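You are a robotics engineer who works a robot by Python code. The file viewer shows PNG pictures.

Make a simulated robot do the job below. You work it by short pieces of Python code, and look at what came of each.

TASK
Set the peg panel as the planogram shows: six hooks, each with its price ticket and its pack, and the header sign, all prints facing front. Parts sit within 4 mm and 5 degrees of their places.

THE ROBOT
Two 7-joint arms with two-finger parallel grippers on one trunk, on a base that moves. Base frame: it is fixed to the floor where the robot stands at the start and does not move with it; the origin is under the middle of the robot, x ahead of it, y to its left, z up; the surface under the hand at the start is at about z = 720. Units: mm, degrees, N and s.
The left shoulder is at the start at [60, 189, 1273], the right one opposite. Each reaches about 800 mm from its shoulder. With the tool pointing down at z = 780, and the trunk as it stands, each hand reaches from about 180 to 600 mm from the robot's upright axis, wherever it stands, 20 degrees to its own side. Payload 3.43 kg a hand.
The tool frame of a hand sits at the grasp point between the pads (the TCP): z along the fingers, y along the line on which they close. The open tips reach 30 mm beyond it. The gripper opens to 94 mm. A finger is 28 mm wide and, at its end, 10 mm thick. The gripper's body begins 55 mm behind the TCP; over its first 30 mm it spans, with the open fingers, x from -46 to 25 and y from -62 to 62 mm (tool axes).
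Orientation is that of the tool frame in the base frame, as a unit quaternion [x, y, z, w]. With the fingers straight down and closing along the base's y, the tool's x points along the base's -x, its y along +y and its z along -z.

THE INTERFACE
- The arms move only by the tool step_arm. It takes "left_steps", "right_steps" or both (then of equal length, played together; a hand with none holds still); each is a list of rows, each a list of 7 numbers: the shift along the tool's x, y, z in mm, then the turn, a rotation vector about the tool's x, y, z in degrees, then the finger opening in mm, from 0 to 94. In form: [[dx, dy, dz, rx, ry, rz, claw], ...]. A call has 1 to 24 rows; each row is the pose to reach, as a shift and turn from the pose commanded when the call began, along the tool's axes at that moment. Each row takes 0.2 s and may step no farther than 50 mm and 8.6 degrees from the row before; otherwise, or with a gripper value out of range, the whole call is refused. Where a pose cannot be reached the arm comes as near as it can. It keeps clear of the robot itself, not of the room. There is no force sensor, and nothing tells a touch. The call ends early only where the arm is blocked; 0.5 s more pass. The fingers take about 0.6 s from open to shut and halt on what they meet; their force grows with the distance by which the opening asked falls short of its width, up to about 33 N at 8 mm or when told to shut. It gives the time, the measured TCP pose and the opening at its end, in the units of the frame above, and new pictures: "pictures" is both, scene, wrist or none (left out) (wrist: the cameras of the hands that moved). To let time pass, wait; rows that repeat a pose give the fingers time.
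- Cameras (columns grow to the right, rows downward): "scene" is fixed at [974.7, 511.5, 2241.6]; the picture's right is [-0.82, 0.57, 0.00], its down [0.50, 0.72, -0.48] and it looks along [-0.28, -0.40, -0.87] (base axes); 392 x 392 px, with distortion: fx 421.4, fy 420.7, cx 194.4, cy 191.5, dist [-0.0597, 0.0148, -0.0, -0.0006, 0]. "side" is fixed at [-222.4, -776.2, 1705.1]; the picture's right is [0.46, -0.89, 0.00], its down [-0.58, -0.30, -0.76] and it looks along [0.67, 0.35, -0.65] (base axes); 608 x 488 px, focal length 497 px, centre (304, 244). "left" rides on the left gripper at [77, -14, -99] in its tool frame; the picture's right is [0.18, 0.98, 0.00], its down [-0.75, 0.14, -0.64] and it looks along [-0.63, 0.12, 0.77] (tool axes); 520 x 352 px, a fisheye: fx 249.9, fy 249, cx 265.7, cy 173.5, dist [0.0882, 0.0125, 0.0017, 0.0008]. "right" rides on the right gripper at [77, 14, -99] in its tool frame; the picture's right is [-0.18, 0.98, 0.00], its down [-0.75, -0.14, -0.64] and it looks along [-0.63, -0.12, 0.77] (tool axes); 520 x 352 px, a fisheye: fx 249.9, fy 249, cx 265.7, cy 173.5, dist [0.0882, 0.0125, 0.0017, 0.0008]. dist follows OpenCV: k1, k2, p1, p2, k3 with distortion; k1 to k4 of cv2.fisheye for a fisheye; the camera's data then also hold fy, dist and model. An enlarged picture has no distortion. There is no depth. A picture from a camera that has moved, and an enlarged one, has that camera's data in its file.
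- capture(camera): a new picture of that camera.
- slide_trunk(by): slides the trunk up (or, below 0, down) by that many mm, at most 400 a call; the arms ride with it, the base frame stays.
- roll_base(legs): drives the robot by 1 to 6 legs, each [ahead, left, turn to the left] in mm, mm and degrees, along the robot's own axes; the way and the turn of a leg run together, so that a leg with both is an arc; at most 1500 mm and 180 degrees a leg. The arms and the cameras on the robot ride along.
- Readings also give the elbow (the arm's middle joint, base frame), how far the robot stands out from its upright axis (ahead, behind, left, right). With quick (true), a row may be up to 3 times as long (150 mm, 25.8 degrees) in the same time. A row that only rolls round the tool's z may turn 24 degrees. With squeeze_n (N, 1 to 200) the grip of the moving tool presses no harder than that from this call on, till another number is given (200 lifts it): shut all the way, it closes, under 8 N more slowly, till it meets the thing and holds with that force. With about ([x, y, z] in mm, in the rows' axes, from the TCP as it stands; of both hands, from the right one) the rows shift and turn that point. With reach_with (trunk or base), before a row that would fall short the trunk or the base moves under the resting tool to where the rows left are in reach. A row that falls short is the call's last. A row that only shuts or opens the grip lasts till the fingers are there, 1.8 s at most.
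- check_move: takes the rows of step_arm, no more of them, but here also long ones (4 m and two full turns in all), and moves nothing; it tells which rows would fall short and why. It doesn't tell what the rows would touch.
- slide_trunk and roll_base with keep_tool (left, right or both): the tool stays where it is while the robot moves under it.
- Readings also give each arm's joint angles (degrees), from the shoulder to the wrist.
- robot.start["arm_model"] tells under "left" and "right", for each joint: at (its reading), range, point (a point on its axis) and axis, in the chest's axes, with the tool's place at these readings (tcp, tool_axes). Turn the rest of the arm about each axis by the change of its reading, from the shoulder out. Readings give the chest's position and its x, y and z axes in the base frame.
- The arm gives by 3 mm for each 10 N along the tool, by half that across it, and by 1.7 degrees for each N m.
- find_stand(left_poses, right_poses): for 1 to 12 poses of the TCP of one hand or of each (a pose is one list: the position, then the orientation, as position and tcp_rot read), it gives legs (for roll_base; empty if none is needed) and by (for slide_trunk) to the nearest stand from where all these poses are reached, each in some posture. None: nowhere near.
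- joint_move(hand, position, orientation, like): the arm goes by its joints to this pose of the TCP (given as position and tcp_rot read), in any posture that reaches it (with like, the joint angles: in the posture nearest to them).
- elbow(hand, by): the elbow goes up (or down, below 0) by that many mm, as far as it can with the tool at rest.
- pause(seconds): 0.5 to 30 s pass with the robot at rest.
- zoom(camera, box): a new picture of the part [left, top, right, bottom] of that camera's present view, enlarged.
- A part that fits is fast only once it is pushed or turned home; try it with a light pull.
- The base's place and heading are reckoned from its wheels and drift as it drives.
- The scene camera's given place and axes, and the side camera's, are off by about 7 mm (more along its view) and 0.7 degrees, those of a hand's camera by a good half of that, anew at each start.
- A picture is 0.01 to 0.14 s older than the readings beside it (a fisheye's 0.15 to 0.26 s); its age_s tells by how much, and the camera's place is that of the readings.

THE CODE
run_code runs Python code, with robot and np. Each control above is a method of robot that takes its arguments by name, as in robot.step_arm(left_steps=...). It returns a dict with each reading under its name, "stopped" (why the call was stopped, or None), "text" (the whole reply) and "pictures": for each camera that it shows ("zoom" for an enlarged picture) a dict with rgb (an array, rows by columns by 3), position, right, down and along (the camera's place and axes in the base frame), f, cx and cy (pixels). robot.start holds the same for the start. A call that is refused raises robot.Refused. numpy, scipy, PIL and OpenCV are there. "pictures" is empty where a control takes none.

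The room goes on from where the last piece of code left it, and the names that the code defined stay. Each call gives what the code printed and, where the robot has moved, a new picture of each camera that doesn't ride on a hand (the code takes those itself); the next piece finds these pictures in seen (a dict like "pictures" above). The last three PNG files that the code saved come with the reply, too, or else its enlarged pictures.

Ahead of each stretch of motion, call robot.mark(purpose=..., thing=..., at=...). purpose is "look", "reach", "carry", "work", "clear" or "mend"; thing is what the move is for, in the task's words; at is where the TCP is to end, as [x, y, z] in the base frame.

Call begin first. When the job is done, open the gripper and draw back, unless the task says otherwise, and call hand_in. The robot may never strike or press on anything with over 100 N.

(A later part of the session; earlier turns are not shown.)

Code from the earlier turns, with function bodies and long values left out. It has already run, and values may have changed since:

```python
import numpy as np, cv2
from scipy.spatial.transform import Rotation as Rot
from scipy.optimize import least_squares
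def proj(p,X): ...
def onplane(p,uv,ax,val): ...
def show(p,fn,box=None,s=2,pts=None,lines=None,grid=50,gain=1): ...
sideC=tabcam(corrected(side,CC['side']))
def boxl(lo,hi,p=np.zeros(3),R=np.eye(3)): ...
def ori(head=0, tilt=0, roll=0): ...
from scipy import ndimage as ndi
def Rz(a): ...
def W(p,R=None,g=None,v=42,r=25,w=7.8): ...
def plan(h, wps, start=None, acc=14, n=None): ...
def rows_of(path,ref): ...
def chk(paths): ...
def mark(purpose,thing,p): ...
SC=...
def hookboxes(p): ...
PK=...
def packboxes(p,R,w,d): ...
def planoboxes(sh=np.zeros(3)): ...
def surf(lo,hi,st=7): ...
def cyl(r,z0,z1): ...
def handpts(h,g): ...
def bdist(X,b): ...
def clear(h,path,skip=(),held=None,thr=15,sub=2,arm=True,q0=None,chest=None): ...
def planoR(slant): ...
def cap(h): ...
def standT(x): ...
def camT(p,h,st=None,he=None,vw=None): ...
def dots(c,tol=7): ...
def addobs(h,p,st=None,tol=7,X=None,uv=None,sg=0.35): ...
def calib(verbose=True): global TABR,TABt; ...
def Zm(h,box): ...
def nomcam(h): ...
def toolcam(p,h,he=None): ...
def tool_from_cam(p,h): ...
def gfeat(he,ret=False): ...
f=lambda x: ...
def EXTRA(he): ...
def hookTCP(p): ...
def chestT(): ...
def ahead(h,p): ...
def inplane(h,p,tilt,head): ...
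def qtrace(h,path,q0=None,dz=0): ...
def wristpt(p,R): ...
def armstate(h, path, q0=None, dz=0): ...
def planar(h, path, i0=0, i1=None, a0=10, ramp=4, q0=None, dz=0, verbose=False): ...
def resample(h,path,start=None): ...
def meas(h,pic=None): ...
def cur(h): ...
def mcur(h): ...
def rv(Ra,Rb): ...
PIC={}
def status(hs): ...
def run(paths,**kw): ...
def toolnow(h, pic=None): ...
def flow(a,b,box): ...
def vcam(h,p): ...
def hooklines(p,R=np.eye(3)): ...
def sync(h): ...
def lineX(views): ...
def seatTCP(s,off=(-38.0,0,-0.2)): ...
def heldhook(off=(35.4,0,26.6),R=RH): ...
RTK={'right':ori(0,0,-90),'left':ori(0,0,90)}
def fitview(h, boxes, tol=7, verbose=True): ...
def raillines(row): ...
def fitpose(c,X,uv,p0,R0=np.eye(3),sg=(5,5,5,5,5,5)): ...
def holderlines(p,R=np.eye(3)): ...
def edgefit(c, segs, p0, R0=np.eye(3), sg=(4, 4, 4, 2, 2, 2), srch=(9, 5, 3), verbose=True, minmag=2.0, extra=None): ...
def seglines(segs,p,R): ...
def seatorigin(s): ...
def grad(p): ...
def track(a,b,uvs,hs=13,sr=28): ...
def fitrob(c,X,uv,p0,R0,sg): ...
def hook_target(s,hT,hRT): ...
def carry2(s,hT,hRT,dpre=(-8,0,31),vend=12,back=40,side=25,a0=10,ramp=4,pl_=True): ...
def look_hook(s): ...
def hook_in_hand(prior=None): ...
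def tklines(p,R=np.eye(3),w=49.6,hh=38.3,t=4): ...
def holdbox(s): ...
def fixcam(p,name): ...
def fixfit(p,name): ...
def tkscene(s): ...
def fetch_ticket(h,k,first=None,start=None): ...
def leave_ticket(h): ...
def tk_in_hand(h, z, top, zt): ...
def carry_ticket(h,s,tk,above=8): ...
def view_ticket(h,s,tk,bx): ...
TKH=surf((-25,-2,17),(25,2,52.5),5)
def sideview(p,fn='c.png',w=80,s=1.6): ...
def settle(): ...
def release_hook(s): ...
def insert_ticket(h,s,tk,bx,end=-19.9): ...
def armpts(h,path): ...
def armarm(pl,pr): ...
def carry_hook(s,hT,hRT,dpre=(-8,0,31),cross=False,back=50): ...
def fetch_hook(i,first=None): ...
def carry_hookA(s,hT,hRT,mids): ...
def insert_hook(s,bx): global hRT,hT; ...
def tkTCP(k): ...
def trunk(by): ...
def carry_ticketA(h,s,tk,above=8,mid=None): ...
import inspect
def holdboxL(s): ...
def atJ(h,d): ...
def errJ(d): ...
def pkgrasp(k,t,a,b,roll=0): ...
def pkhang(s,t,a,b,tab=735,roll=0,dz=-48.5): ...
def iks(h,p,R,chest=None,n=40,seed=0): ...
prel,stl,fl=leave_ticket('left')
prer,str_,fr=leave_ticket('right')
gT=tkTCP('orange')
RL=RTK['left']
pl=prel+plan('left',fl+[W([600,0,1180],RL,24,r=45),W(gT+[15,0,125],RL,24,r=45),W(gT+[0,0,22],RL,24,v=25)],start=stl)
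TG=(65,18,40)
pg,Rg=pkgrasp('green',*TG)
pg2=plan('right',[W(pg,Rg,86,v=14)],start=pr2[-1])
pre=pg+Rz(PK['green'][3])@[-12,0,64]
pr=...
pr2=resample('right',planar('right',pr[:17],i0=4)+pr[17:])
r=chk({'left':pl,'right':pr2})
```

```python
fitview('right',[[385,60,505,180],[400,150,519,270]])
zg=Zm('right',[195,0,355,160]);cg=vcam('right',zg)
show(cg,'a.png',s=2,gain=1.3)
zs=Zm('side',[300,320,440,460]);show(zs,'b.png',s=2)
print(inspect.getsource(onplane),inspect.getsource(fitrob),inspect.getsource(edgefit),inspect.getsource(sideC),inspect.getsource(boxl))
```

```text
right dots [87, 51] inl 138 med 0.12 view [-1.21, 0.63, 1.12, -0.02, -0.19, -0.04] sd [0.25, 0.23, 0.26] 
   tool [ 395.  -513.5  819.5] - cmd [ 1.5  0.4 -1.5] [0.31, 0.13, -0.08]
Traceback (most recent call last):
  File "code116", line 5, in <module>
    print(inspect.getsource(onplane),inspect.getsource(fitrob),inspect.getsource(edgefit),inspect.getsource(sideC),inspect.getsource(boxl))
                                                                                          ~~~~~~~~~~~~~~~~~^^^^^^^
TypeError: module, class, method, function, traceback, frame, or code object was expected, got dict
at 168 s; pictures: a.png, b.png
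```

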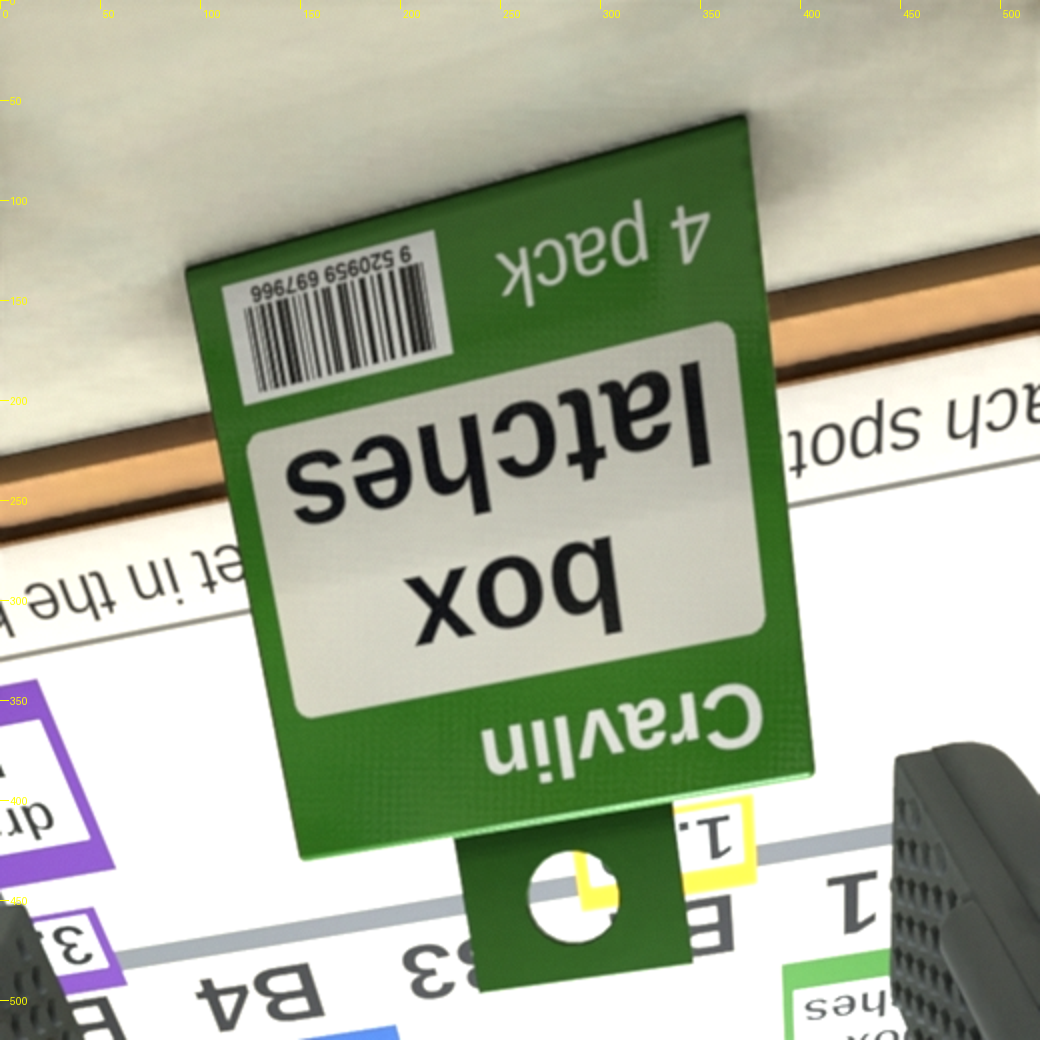

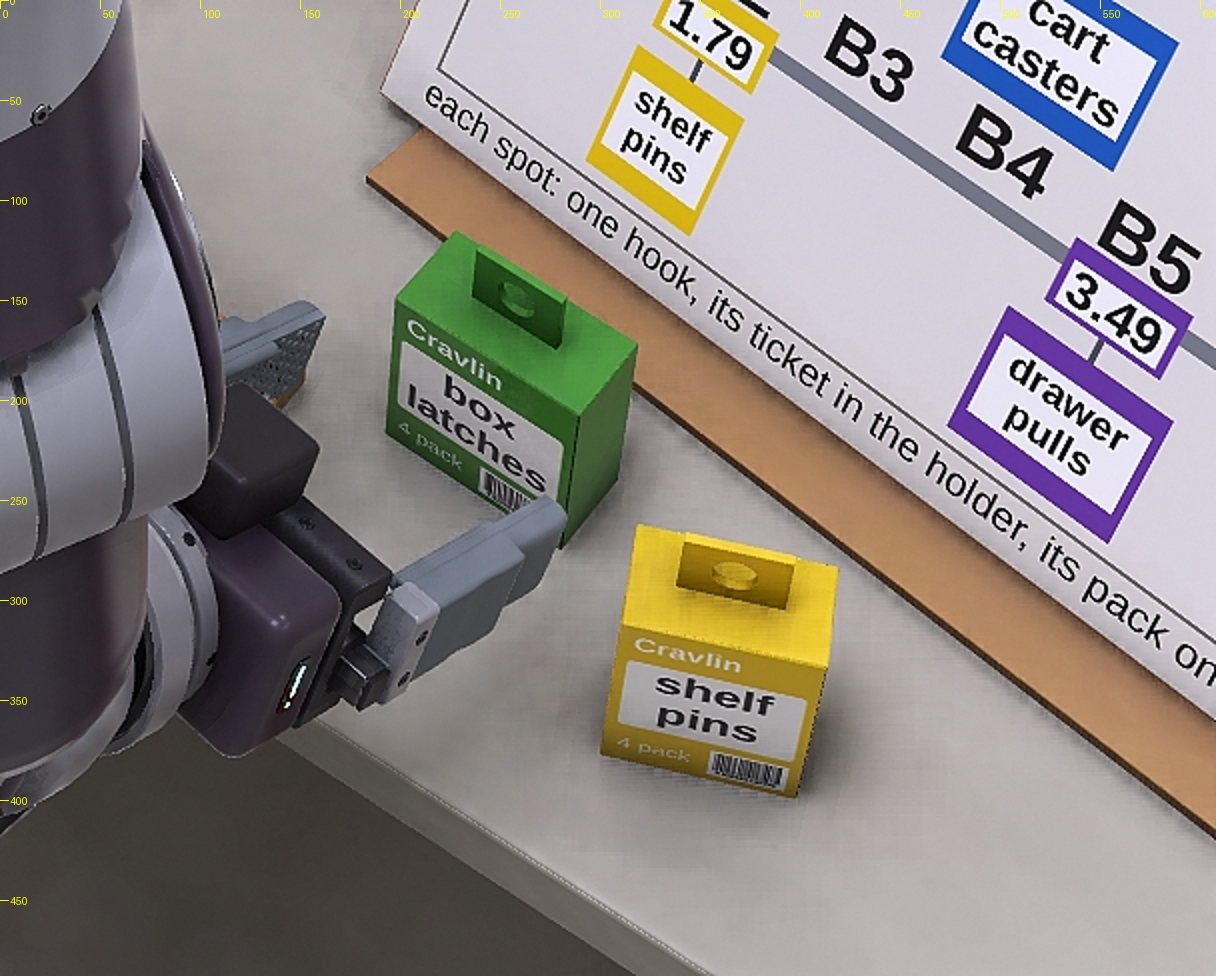

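```python
uvg=np.array([(93,134),(372,57),(407,387),(150,429.5),(240,496),(346,481),(286.5,448)])
def pkpts(x):
    u,v,hd,w,h,d,tw,th,hz=x
    L=np.array([(-d/2,-w/2,0),(-d/2,w/2,0),(-d/2,w/2,h),(-d/2,-w/2,h),(-1.5,-tw/2,h+th),(-1.5,tw/2,h+th),(0,0,h+hz)])
    return L@Rz(hd).T+[u,v,723.5]
x0=np.array([478,-510,-9,69,73.5,33.3,33,24,13.])
s=least_squares(lambda x:np.r_[(proj(cg,pkpts(x))-uvg).ravel(),(x-x0)/[50,50,10,1,1,.3,1,1,1]*1.0],x0);print(np.round(s.x,1),np.round(s.fun,1))
```

```text
[ 481.5 -516.4   -3.1   69.2   74.1   33.3   31.9   24.3   12.5] [-0.6  0.1  0.1  0.1 -0.3 -0.3  0.5 -0.  -0.3 -0.1  0.4  0.   0.2  0.1  0.1 -0.1  0.6  0.2  0.6  0.  -1.1  0.3 -0.5]
at 168 s; pictures: none, as the robot has not moved
```

```python
PK['green']=((481.5,-516.4),69.2,33.3,-3.1)
SC['pk_green']=packboxes(np.array([481.5,-516.4,797.3]),Rz(-3.1),69.2,33.3)
sync('right')
pg,Rg=pkgrasp('green',65,16,39)
pr=plan('right',[W(pg-Rg[:,2]*38+[0,0,4],Rg,86,v=30,r=15),W(pg,Rg,86,v=16)])
qtrace('right',pr);clear('right',pr,thr=25)
fitview('left',[[430,230,519,340],[440,290,519,351]])
zl=Zm('left',[225,60,313,148]);cl=vcam('left',zl)
show(cl,'a.png',lines=boxl((446.6,-49.7-24.7,733.3),(450.2,-49.7+24.7,768.3)),s=2,gain=1.2)
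```

```text
sync right [ 1.5  0.4 -1.5] [0.31, 0.13, -0.08]
   0 [ 401. -513.  813.] [115.  95.  66.  42. -96. -60. -24.] 0.0
   1 [ 416. -514.  796.] [107. 100.  62.  38. -92. -63. -22.] 0.0
   2 [ 432. -514.  779.] [ 99. 105.  59.  34. -87. -65. -20.] 0.0
   3 [ 445. -514.  770.] [ 92. 108.  57.  32. -82. -66. -18.] 0.0
   4 [ 459. -515.  762.] [ 85. 111.  55.  29. -76. -68. -16.] 0.0
   5 [ 466. -516.  758.] [ 82. 112.  54.  28. -73. -69. -15.] 0.0
right clear: {('fing', 'pk_yellow'): (9.3, 2), ('fing', 'pk_green'): (8.0, 2), ('fing', 'strip'): (10.4, 5), ('fing', 'table'): (9.1, 5), ('cam', 'table'): (15.5, 5)} | ik err 0.0 q [82.0, 112.0, 54.0, 28.0, -73.0, -69.0, -15.0]
left dots [36, 25] inl 61 med 0.07 view [0.13, 1.89, -0.56, 0.0, -0.15, 0.02] sd [0.31, 0.25, 0.29] 
   tool [447.7 -51.4 810.7] - cmd [-0.7 -1.7  2.4] [0.01, 0.03, -0.12]
at 168 s; pictures: a.png
```

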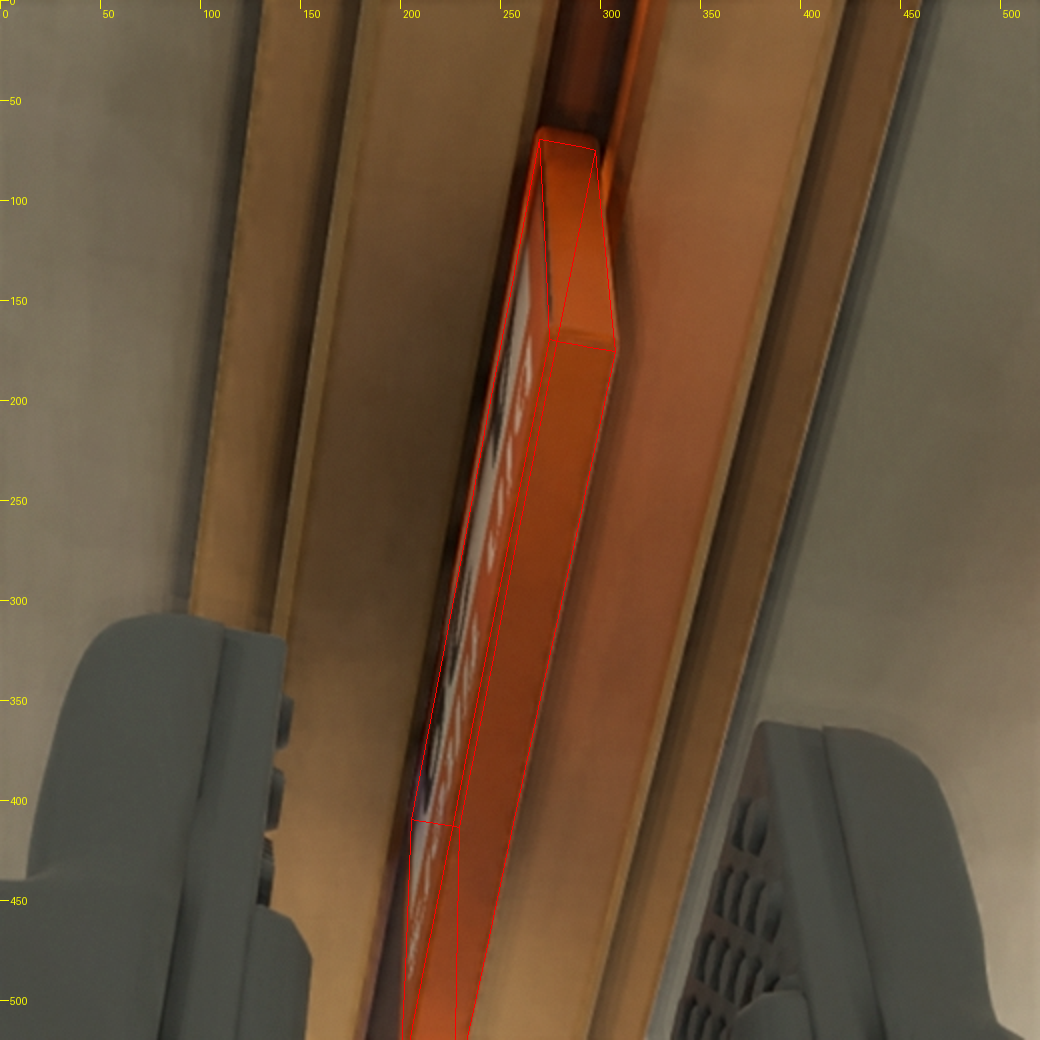

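```python
sync('left')
pl=plan('left',[W(gT,RL,18,v=12)],n=len(pr))
r=chk({'left':pl,'right':pr})
if 'every row' in r['text']:
    mark('reach','green pack (right hand) and orange price ticket (left hand)',pg)
    run({'left':pl,'right':pr});settle()
    PIC['right']=cap('right');fitview('left',[[430,230,519,340],[440,290,519,351]]);fitview('right',[[400,60,519,180],[400,150,519,270]])
    (u,v),w,d,hd=PK['green']
    show(vcam('right',PIC['right']),'b.png',lines=boxl((-d/2,-w/2,-74),(d/2,w/2,0),np.array([u,v,797.5]),Rz(hd)),s=2,gain=1.2)
```

```text
sync left [-0.7 -1.7  2.4] [0.01, 0.03, -0.12]
check: 6 rows; every row is in reach
["left joints allow a turn about the tool's z of: [100.0, -240.0]", "right joints allow a turn about the tool's z of: [200.0, -160.0]"]
left cmd [448.4 -49.7 786.3] | read [-0.4 -1.2 -1. ] [0.2, 0.24, -0.15] | cam [ 0.2 -1.1 -0.4] [0.08, 0.3, -0.1] | grip 18.0 q [-12, 63, 80, 49, -1, -12, -77]
right cmd [ 465.5 -515.5  758. ] | read [ 0.   0.9 -0.8] [0.11, -0.4, -0.07] | cam [ 0.2  1.3 -2. ] [0.07, -0.3, 0.14] | grip 86.1 q [83, 112, 54, 29, -74, -69, -16]
t 169.5 chest [ 207.5 -201.2 1337.9]
left dots [30, 27] inl 56 med 0.06 view [-0.14, 0.07, -0.58, 0.06, -0.15, -0.06] sd [0.32, 0.26, 0.31] 
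   tool [448.7 -50.7 785.2] - cmd [ 0.3 -1.  -1.1] [0.15, 0.16, -0.16]
right dots [46, 77] inl 123 med 0.13 view [-0.14, -0.32, 2.7, 0.07, -0.11, -0.07] sd [0.31, 0.17, 0.2] 
   tool [ 465.6 -514.8  758.8] - cmd [0.1 0.8 0.8] [0.13, -0.38, 0.05]
at 170 s; pictures: scene, side, b.png
```

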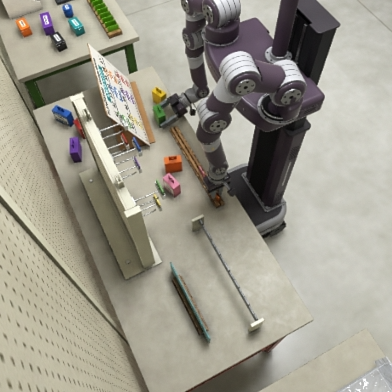

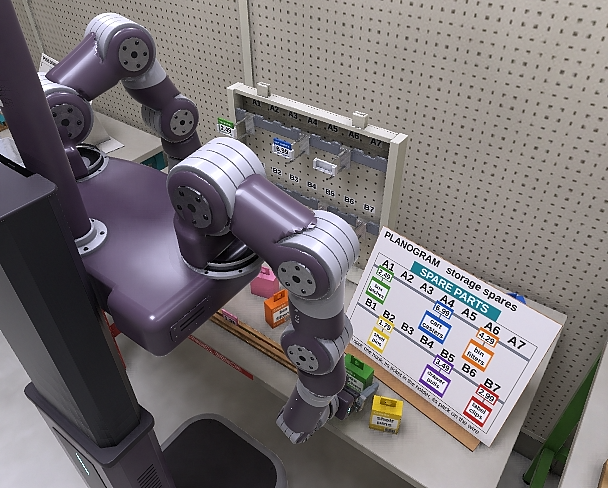

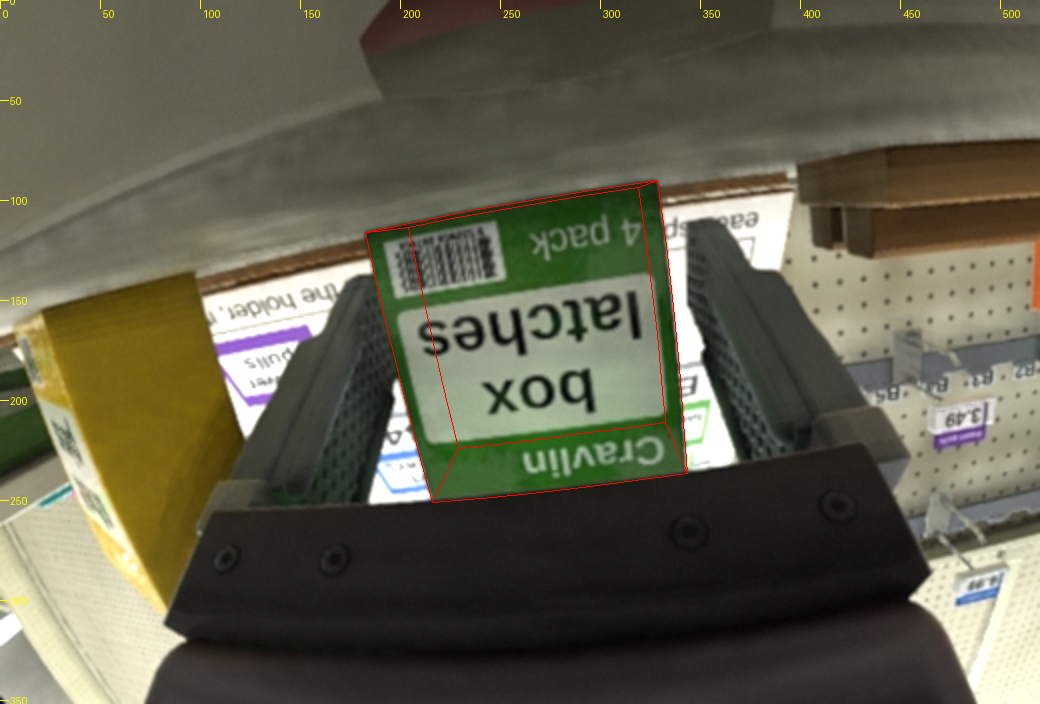

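```python
run({'left':[(*cur('left'),0.)],'right':[(*cur('right'),58.)]});settle()
fitview('left',[[430,230,519,340],[440,290,519,351]]);fitview('right',[[400,60,519,180],[400,150,519,270]])
pgl=toolnow('left')[0]
ztl=Zm('left',[235,50,323,138]);show(ztl,'a.png',s=2,gain=1.2)
zp=Zm('right',[170,70,360,260])
def pkedges(w,h=74,d=33.3,top=False):
    c=[(-d/2,-w/2,-h),(-d/2,w/2,-h),(-d/2,w/2,0),(-d/2,-w/2,0)]
    return [(c[0],c[1]),(c[1],c[2]),(c[3],c[0])]+([(c[2],c[3])] if top else [])
(u,v),w,d,hd=PK['green']
cp_=vcam('right',zp);pp,Rp=edgefit(cp_,pkedges(w),np.array([u,v,797.5]),Rz(hd),sg=(3,3,2,1,1,2))
show(cp_,'b.png',lines=boxl((-d/2,-w/2,-74),(d/2,w/2,0),pp,Rp),s=2,gain=1.2)
p,R=toolnow('right');INH={'right':(R.T@(pp-p),R.T@Rp)};print(pp-p,rv(Rp,Rz(hd)))
```

```text
["left joints allow a turn about the tool's z of: [100.0, -240.0]", "right joints allow a turn about the tool's z of: [200.0, -160.0]"]
left cmd [448.4 -49.7 786.3] | read [-1.2 -2.3 -1.4] [0.2, 0.24, -0.15] | cam [-1.2 -0.9  0.4] [0.21, 0.29, -0.18] | grip 3.1 q [-12, 63, 80, 49, 0, -12, -77]
right cmd [ 465.5 -515.5  758. ] | read [ 1.6  0.3 -0.6] [0.2, -0.3, -0.02] | cam [ 0.7  1.4 -1.9] [0.12, -0.22, 0.12] | grip 70.9 q [82, 112, 54, 29, -74, -69, -16]
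t 170.7 chest [ 207.8 -201.6 1337.4]
left dots [30, 26] inl 56 med 0.06 view [1.61, -0.86, -1.8, -0.01, -0.09, 0.03] sd [0.32, 0.26, 0.31] 
   tool [449.  -51.5 784.9] - cmd [ 0.6 -1.8 -1.4] [0.2, 0.19, -0.15]
right dots [49, 87] inl 136 med 0.13 view [-0.29, -0.22, 2.7, 0.07, -0.12, -0.09] sd [0.28, 0.16, 0.19] 
   tool [ 465.9 -514.6  759. ] - cmd [0.4 0.9 1. ] [0.18, -0.34, 0.04]
fit [ 480.9 -516.7  797.6] d [-0.6, -0.3, 0.08, 0.07, -0.35, 0.9] sd [0.41, 0.19, 0.06, 0.05, 0.22, 1.27] n 161 inl 0.84
[15.  -2.1 38.6] [0.07, -0.35, 0.9]
at 171 s; pictures: scene, side, a.png, b.png
```

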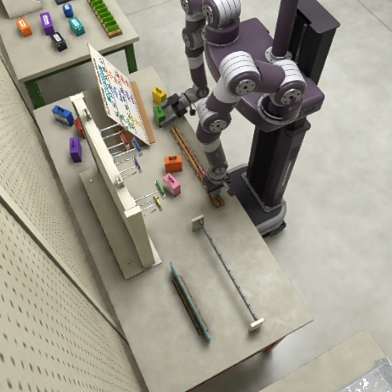

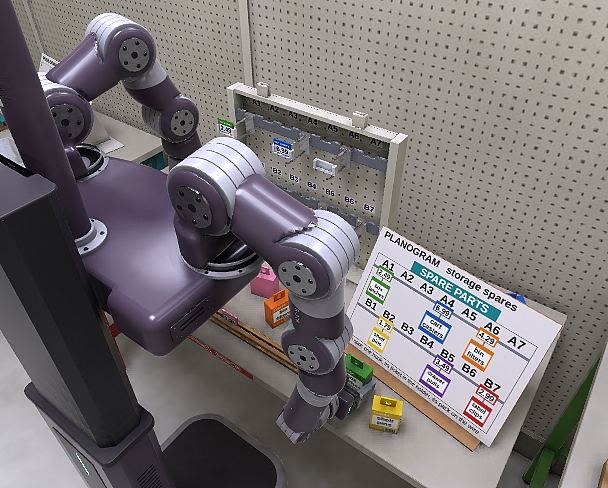

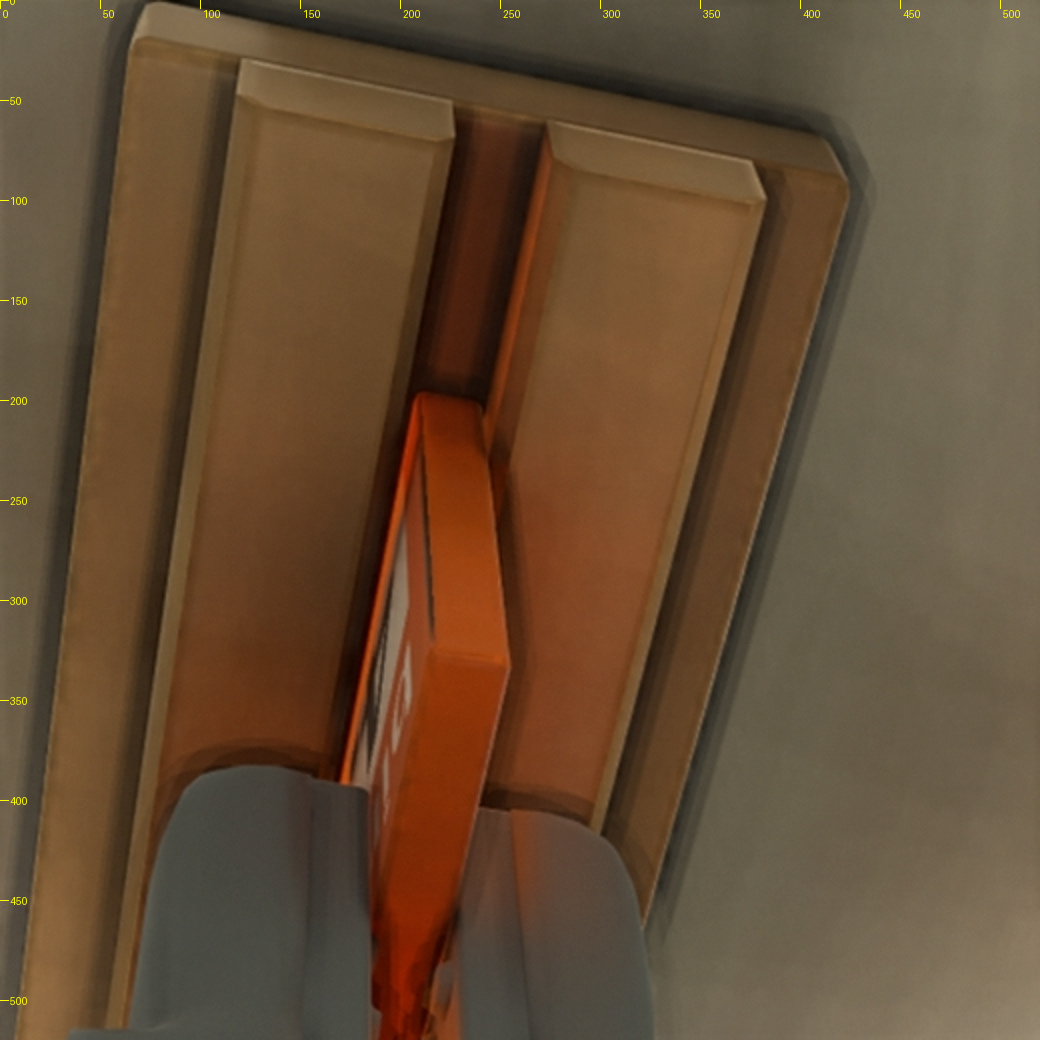

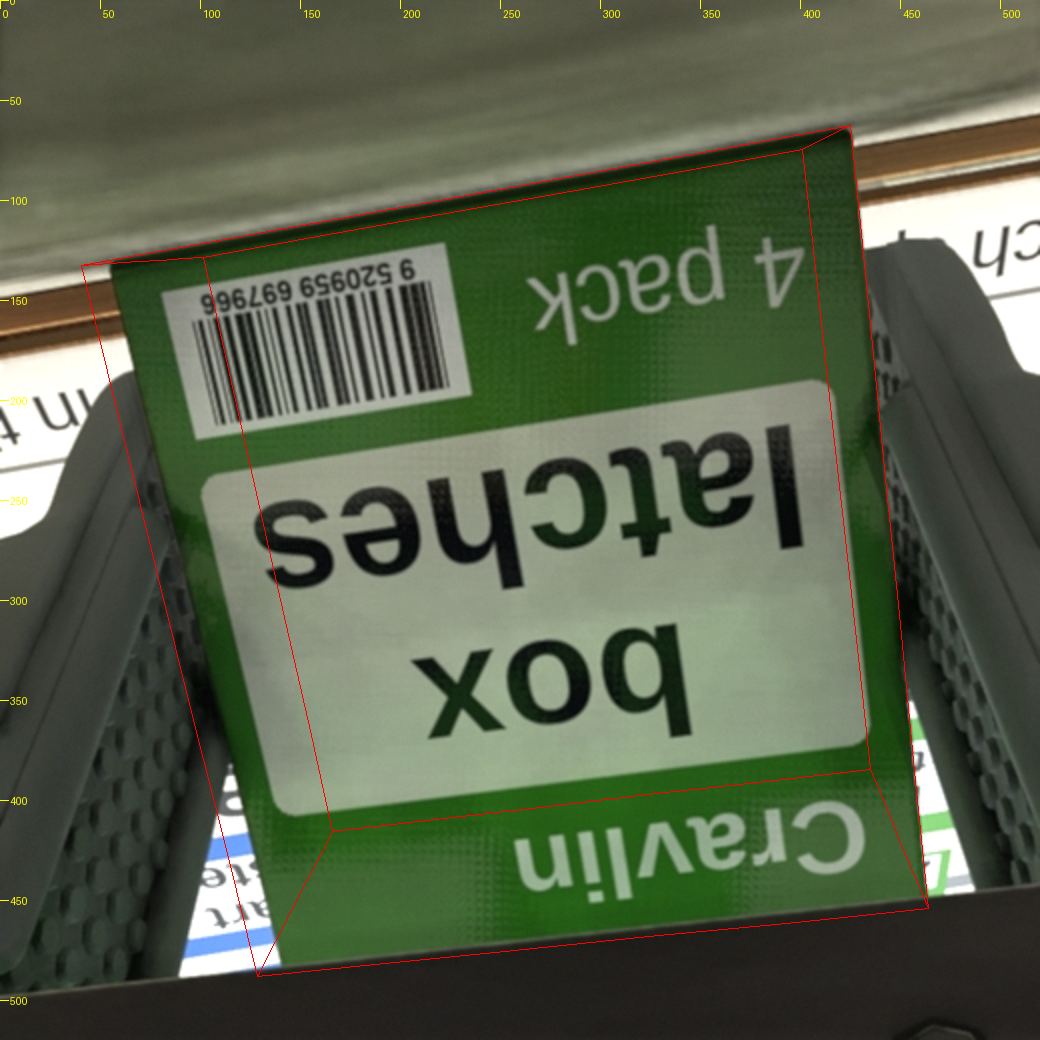

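```python
def fit_pack(h,k,z,p0,R0,w=None,sg=(4,4,2,1.5,1.5,1),srch=(20,9,4),fn='b.png',top=False):
    w=PK[k][1] if w is None else w;d=PK[k][2];c=vcam(h,z)
    pp,Rp=edgefit(c,pkedges(w,74,d,top),p0,R0,sg=sg,srch=srch)
    show(c,fn,lines=boxl((-d/2,-w/2,-74),(d/2,w/2,0),pp,Rp)+boxl((-1.5,-16,0),(1.5,16,24.3),pp,Rp),s=2,gain=1.2)
    p,R=toolnow(h);INH[h]=(R.T@(pp-p),R.T@Rp);print('pack top centre from TCP',pp-p,'in tool axes',INH[h][0],'turn',rv(Rp,R0));return pp,Rp
p,R=toolnow('right')
pp,Rp=fit_pack('right','green',zp,np.array([482.5,-515.5,797.5]),Rz(hd))
tko=tk_in_hand('left',ztl,(234,329),pgl[2]-768.3)
sync('left')
p0=cur('left')[0]
pl=carry_ticketA('left','A6',tko,mid=[W(p0+[0,0,28],RL,v=16,r=8),W([480,-75,900],RL,r=45)])
print(len(pl));clear('left',pl[2:],held=TKH+[tko[0],0,0]);armarm(pl,[(*cur('right'),58.)]);chk({'left':pl})
```

```text
fit [ 485.7 -516.2  797.4] d [3.17, -0.7, -0.08, 0.06, -0.46, 0.5] sd [0.24, 0.13, 0.05, 0.04, 0.18, 0.85] n 179 inl 0.83
pack top centre from TCP [19.8 -1.6 38.4] in tool axes [-43.2  -0.4   2. ] turn [0.06, -0.46, 0.5]
ticket in hand [ 2.1  0.  51.6] y -0.01
sync left [ 0.6 -1.8 -1.4] [0.2, 0.19, -0.15]
19
left clear: {('held', 'tk_orange'): (5.9, 0), ('held', 'hkA6'): (6.0, 16)} | ik err 1.2 q [-32.0, 56.0, -12.0, 83.0, 0.0, 53.0, -58.0]
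arm to arm (axes) [463, 464, 462, 459, 456, 453, 451, 452, 456, 458, 455, 451, 449, 450, 454, 461, 471, 480, 484]
check: 19 rows; left hand would fall short: row 10, 11, 12, 13, 14, 15, 16, 17, 18, 19 (row 10: the arm can't take that pose from this posture; short by 31.0 mm and 0.0 degrees; another posture of the arm reaches the last pose; with reach_with the robot looks for a place from which the rows are in reach)
at 171 s; pictures: scene, side, b.png
```

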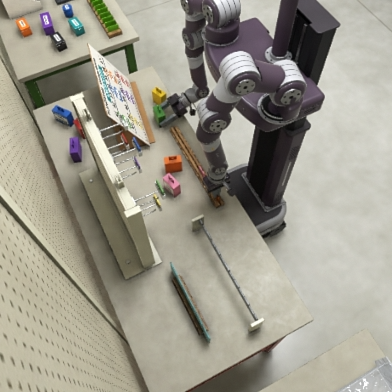

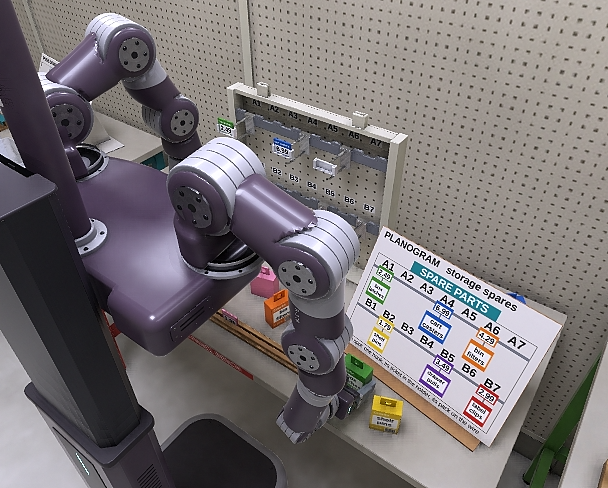

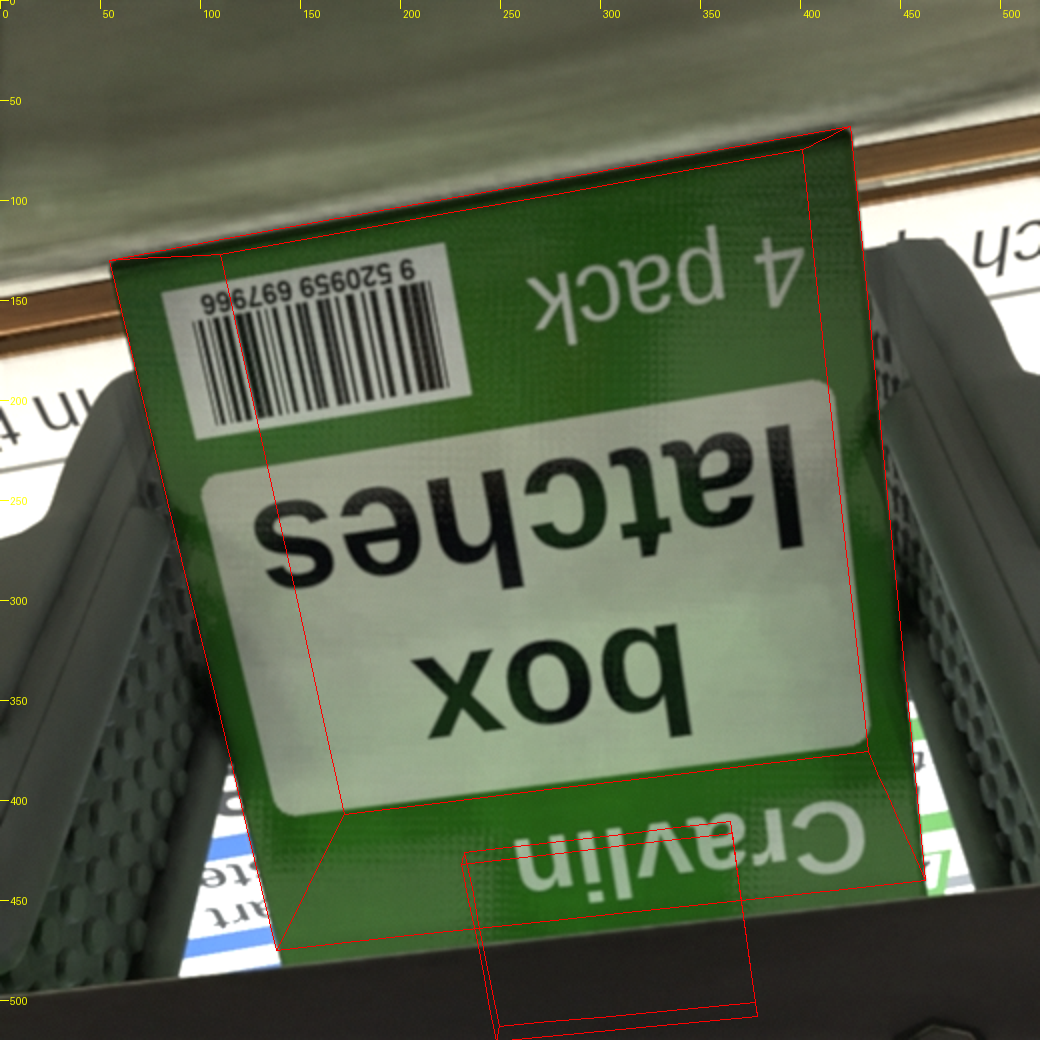

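```python
def facetex(c,p,R,w,d,h=74,res=4):
    ys=np.linspace(w/2,-w/2,int(w*res));zs=np.linspace(0,-h,int(h*res));Y,Zz=np.meshgrid(ys,zs)
    L=np.c_[np.full(Y.size,-d/2),Y.ravel(),Zz.ravel()];uv=proj(c,L@R.T+p)
    G=cv2.GaussianBlur(c['rgb'].astype(np.float32).mean(2),(0,0),1.0)
    return L,ndi.map_coordinates(G,[uv[:,1],uv[:,0]],order=1,mode='nearest').reshape(Y.shape)
def facefit(tex,c,p0,R0,mask,sg=(5,5,5,5,5,5),sgs=(4,2,1)):
    # photometric fit of the printed face
    L,T=tex;x=np.zeros(6);G0=c['rgb'].astype(np.float32).mean(2)
    pxmm=np.linalg.norm(np.diff(proj(c,np.array([[0,0,-37.],[0,1,-37]])@R0.T+p0),axis=0))
    hp=lambda A,s:(lambda B:B/np.sqrt(ndi.gaussian_filter(B*B,24)+4))(ndi.gaussian_filter(A,s)-ndi.gaussian_filter(A,4*s+4))
    G=cv2.GaussianBlur(G0,(0,0),1.0);m=mask(L).reshape(T.shape)
    for s_ in sgs:
        Tn=hp(T,s_)
        def f(x):
            uv=proj(c,L@(Rot.from_rotvec(np.radians(x[3:])).as_matrix()@R0).T+p0+x[:3])
            I=ndi.map_coordinates(G,[uv[:,1],uv[:,0]],order=1,mode='nearest').reshape(T.shape)
            return np.r_[((hp(I,s_)-Tn)[m])[::3]*0.5,x/sg]
        s=least_squares(f,x,diff_step=None,x_scale=1,jac=lambda x:np.stack([(f(x+np.eye(6)[i]*.1)-f(x-np.eye(6)[i]*.1))/.2 for i in range(6)],1),max_nfev=15);x=s.x
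    print('face fit d',np.round(x,2).tolist(),'rms',round(float(np.sqrt(np.mean(s.fun[:-6]**2))*2),2))
    return p0+x[:3],Rot.from_rotvec(np.radians(x[3:])).as_matrix()@R0
(u,v),w,d,hd=PK['green']
TEX={'green':facetex(cg,np.array([u,v,797.6]),Rz(hd),w,d)}
mk=lambda w:(lambda L:(np.abs(L[:,1])<w/2-3)&(L[:,2]<-5)&(L[:,2]>-71))
cp_=vcam('right',zp)
pp,Rp=facefit(TEX['green'],cp_,np.array([u+2,v+0.5,797.6]),Rz(hd),mk(w));print(pp,rv(Rp,Rz(hd)))
show(cp_,'b.png',lines=boxl((-d/2,-w/2,-74),(d/2,w/2,0),pp,Rp),s=2,gain=1.2)
qtrace('left',pl)
```

```text
face fit d [-1.02, 0.57, 2.04, -0.52, -3.37, 1.38] rms 0.38
[ 482.5 -515.3  799.6] [-0.52, -3.37, 1.38]
   0 [449. -51. 793.] [-12.  60.  81.  50.  -0. -12. -78.] 0.0
   1 [449. -52. 809.] [-12.  56.  83.  54.  -1. -12. -77.] 0.0
   2 [454. -55. 827.] [-13.  50.  84.  57.  -1. -12. -76.] 0.0
   3 [464. -63. 856.] [-14.  42.  84.  63.  -1.  -9. -75.] 0.0
   4 [478. -75. 892.] [-16.  33.  84.  69.  -1.  -6. -72.] 0.0
   5 [493. -91. 926.] [-19.  26.  81.  75.  -3.  -2. -67.] 0.0
   6 [ 509. -109.  958.] [-22.  24.  72.  83.   4.   1. -72.] 0.0
   7 [ 525. -128.  990.] [-24.  22.  64.  88.   1.   6. -67.] 0.0
   8 [ 541. -147. 1023.] [-26.  18.  60.  88.   0.  12. -64.] 0.0
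   9 [ 557. -166. 1055.] [-28.  16.  56.  88.   0.  19. -62.] 0.0
   10 [ 574. -185. 1087.] [-29.  15.  52.  87.   0.  26. -61.] 0.0
   11 [ 590. -204. 1119.] [-30.  15.  48.  84.   0.  33. -59.] 0.0
   12 [ 606. -222. 1151.] [-32.  16.  44.  81.   0.  40. -58.] 0.0
   13 [ 622. -239. 1176.] [-32.  18.  40.  76.   0.  46. -58.] 0.0
   14 [ 636. -249. 1184.] [-32.  21.  37.  72.   0.  49. -57.] 0.0
   15 [ 653. -259. 1186.] [-32.  25.  35.  68.   0.  52. -58.] 0.0
   16 [ 672. -268. 1184.] [-32.  34.  22.  70.   0.  52. -58.] 0.0
   17 [ 689. -276. 1181.] [-32.  48.   1.  78.   0.  53. -58.] 0.0
   18 [ 695. -280. 1180.] [-32.  55. -12.  84.   0.  53. -58.] 1.5
at 171 s; pictures: b.png
```

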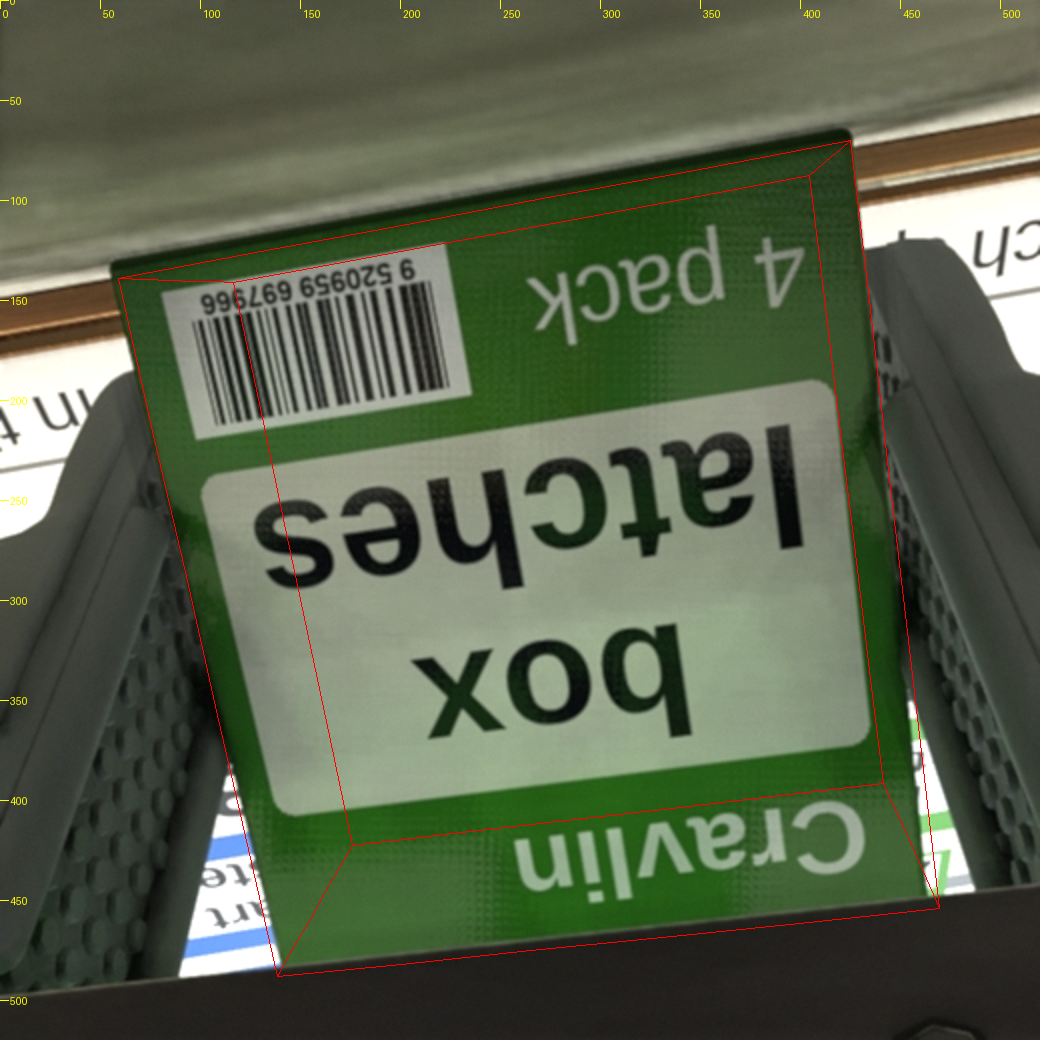

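```python
p,R=toolnow('right');pp=np.array([483,-515.6,798.3]);Rp=Rot.from_rotvec(np.radians([0,-1.5,0.8])).as_matrix()@Rz(hd);INH['right']=(R.T@(pp-p),R.T@Rp)
pl=carry_ticketA('left','A6',tko,mid=[W(p0+[0,0,28],RL,v=16,r=8),W([500,-75,880],RL,r=45),W([610,-170,1010],RL,r=45)])
print(len(pl));clear('left',pl[2:],held=TKH+[tko[0],0,0]);armarm(pl,[(*cur('right'),58.)]);chk({'left':pl})
```

```text
19
left clear: {('held', 'tk_orange'): (7.6, 0), ('held', 'hkA6'): (6.0, 16)} | ik err 1.3 q [-32.0, 56.0, -12.0, 83.0, 0.0, 53.0, -58.0]
arm to arm (axes) [463, 464, 461, 458, 453, 448, 445, 444, 448, 456, 469, 465, 459, 453, 455, 460, 470, 480, 484]
check: 19 rows; left hand would fall short: row 9, 10, 11, 12 (row 9: the arm can't take that pose from this posture; short by 29.0 mm and 0.0 degrees; another posture of the arm reaches the last pose; with reach_with the robot looks for a place from which the rows are in reach)
at 171 s; pictures: scene, side
```

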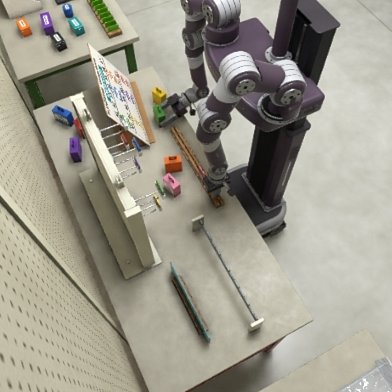

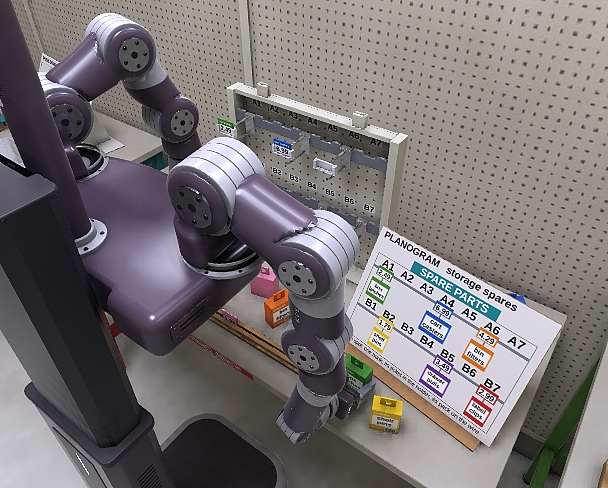

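```python
def tryp(h,path):
    r=robot.check_move(**{h+'_steps':rows_of(path,cur(h))});return r['text'][:130]
def modb(h,path,db,i0,i1):
    out=[]
    for i,(p,R,g) in enumerate(path):
        w=np.interp(i,[i0-2,i0,i1,i1+2],[0,1,1,0]);ha=np.radians(ahead(h,p));f=np.array([np.cos(ha),np.sin(ha),0])
        out.append((p,Rot.from_rotvec(f*np.radians(db)*w).as_matrix()@R,g))
    return out
print(np.round([s[1] for s in armstate('left',pl)],2),np.round([s[0] for s in armstate('left',pl)]))
for db in (-1,-.5,-.25,.25,.5,1): print(db,tryp('left',modb('left',pl,db,4,12)))
for mid in ([W([520,-60,880],RL,r=45),W([620,-100,1010],RL,r=45)],[W([560,-110,880],RL,r=45),W([625,-220,1000],RL,r=45)],[W([470,-60,880],RL,r=45),W([590,-80,1100],RL,r=45)]):
    q=carry_ticketA('left','A6',tko,mid=[W(p0+[0,0,28],RL,v=16,r=8)]+mid);print(len(q),tryp('left',q))
```

```text
[-0.  -0.1 -0.1 -0.1 -0.1 -0.1 -0.1 -0.1 -0.1 -0.1 -0.1 -0.1 -0.1 -0.1 -0.1 -0.1 -0.1 -0.1 -0.1] [-12. -12. -11.  -7.  -2.   4.  11.  17.  24.  30.  36.  41.  47.  53.  56.  59.  61.  64.  65.]
-1 left hand would fall short: row 9, 10, 11, 12, 13, 14, 15, 16, 17, 18, 19 (row 9: the arm can't take that pose from this posture; 
-0.5 left hand would fall short: row 9, 10, 11, 12, 13, 14, 15, 16, 17, 18, 19 (row 9: the arm can't take that pose from this posture; 
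-0.25 left hand would fall short: row 9, 10, 11, 12, 13, 14, 15, 16, 17, 18, 19 (row 9: the arm can't take that pose from this posture; 
0.25 every row is in reach
0.5 every row is in reach
1 left hand would fall short: row 9, 10, 11, 12, 13, 14, 15, 16, 17, 18, 19 (row 9: the arm can't take that pose from this posture; 
20 left hand would fall short: row 9, 10, 11, 12, 13, 14, 15, 16, 17, 18, 19, 20 (row 9: the arm can't take that pose from this postu
20 left hand would fall short: row 9, 10, 11, 12, 13, 14, 15, 16, 17, 18 (row 9: the arm can't take that pose from this posture; shor
20 left hand would fall short: row 10, 11, 12, 13, 14, 15, 16, 17, 18, 19, 20 (row 10: the arm can't take that pose from this posture
at 171 s; pictures: scene, side
```

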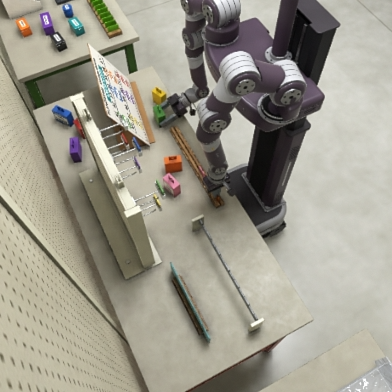

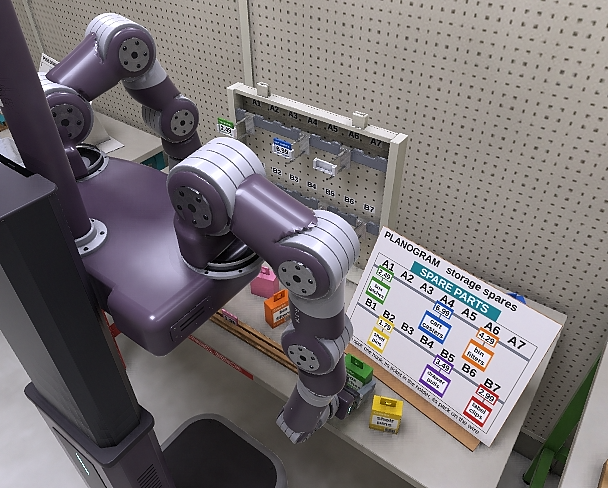

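```python
res={db:'every row' in tryp('left',modb('left',pl,db,4,8)) for db in np.round(np.arange(0,0.95,0.1),2)};print(res)
ok=[d for d in res if res[d]];db=float(np.mean(ok));pl2=modb('left',pl,db,4,8)
r=chk({'left':pl2})
if 'every row' in r['text']:
    mark('carry','orange price ticket to the holder of A6',pl2[-1][0])
    run({'left':pl2});settle()
    PIC['left']=cap('left');show(camT(PIC['left'],'left'),'a.png',lines=holdboxL('A6')[:2],s=2,gain=1.2)
```

```text
{np.float64(0.0): False, np.float64(0.1): True, np.float64(0.2): True, np.float64(0.3): True, np.float64(0.4): True, np.float64(0.5): True, np.float64(0.6): True, np.float64(0.7): True, np.float64(0.8): True, np.float64(0.9): False}
check: 19 rows; every row is in reach
left cmd [ 695.4 -279.8 1180.5] | read [1.4 3.7 1.3] [-0.19, -0.03, 0.42] | cam [1.2 2.7 1.6] [-0.3, -0.1, 0.18] | grip 3.1 q [-31, 41, 19, 65, 0, 56, -58]
t 176.0 chest [ 208.2 -203.  1340.1]
at 177 s; pictures: scene, side, a.png
```

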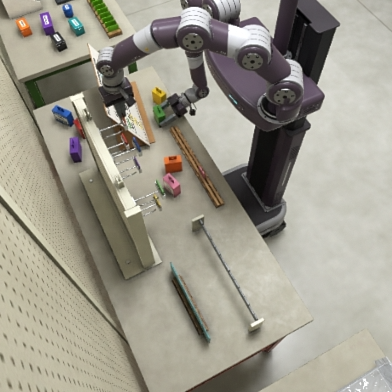

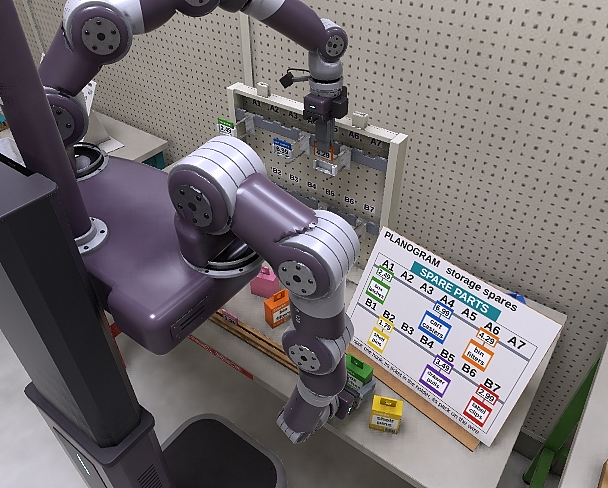

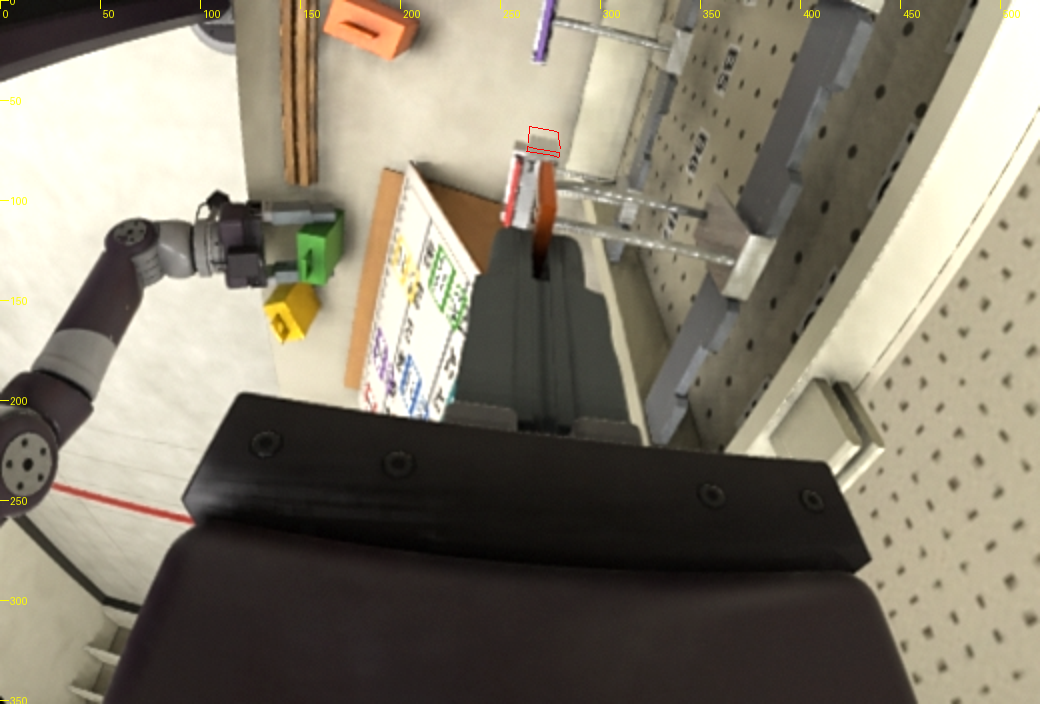

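```python
BXAl2=[[310,0,420,110],[380,0,490,110],[310,100,430,230]]
cl=view_ticket('left','A6',tko,BXAl2)
p,R=toolnow('left');tk=tko
show(cl,'a.png',lines=holdboxL('A6')[:2]+boxl((tk[0]-24.7,-1.8,tk[2]-35),(tk[0]+24.7,1.8,tk[2]),p,R),gain=1.1,box=(150,40,370,360),s=3)
ZCL=[vcam('left',Zm('left',[370,170,460,260]))]
show(ZCL[0],'b.png',s=2,lines=boxl((797,-314,1171),(819,-279,1200)))
```

```text
left dots [40, 11, 23] inl 72 med 0.19 view [-1.2, 2.3, 0.3, 0.07, -0.16, 0.17] sd [0.08, 0.06, 0.05] 
   tool [ 695.9 -274.5 1182.3] - cmd [0.4 5.2 1.9] [-0.22, -0.25, 0.35]
ticket bottom vs holder top [0.6 5.  9.9]
at 177 s; pictures: a.png, b.png
```

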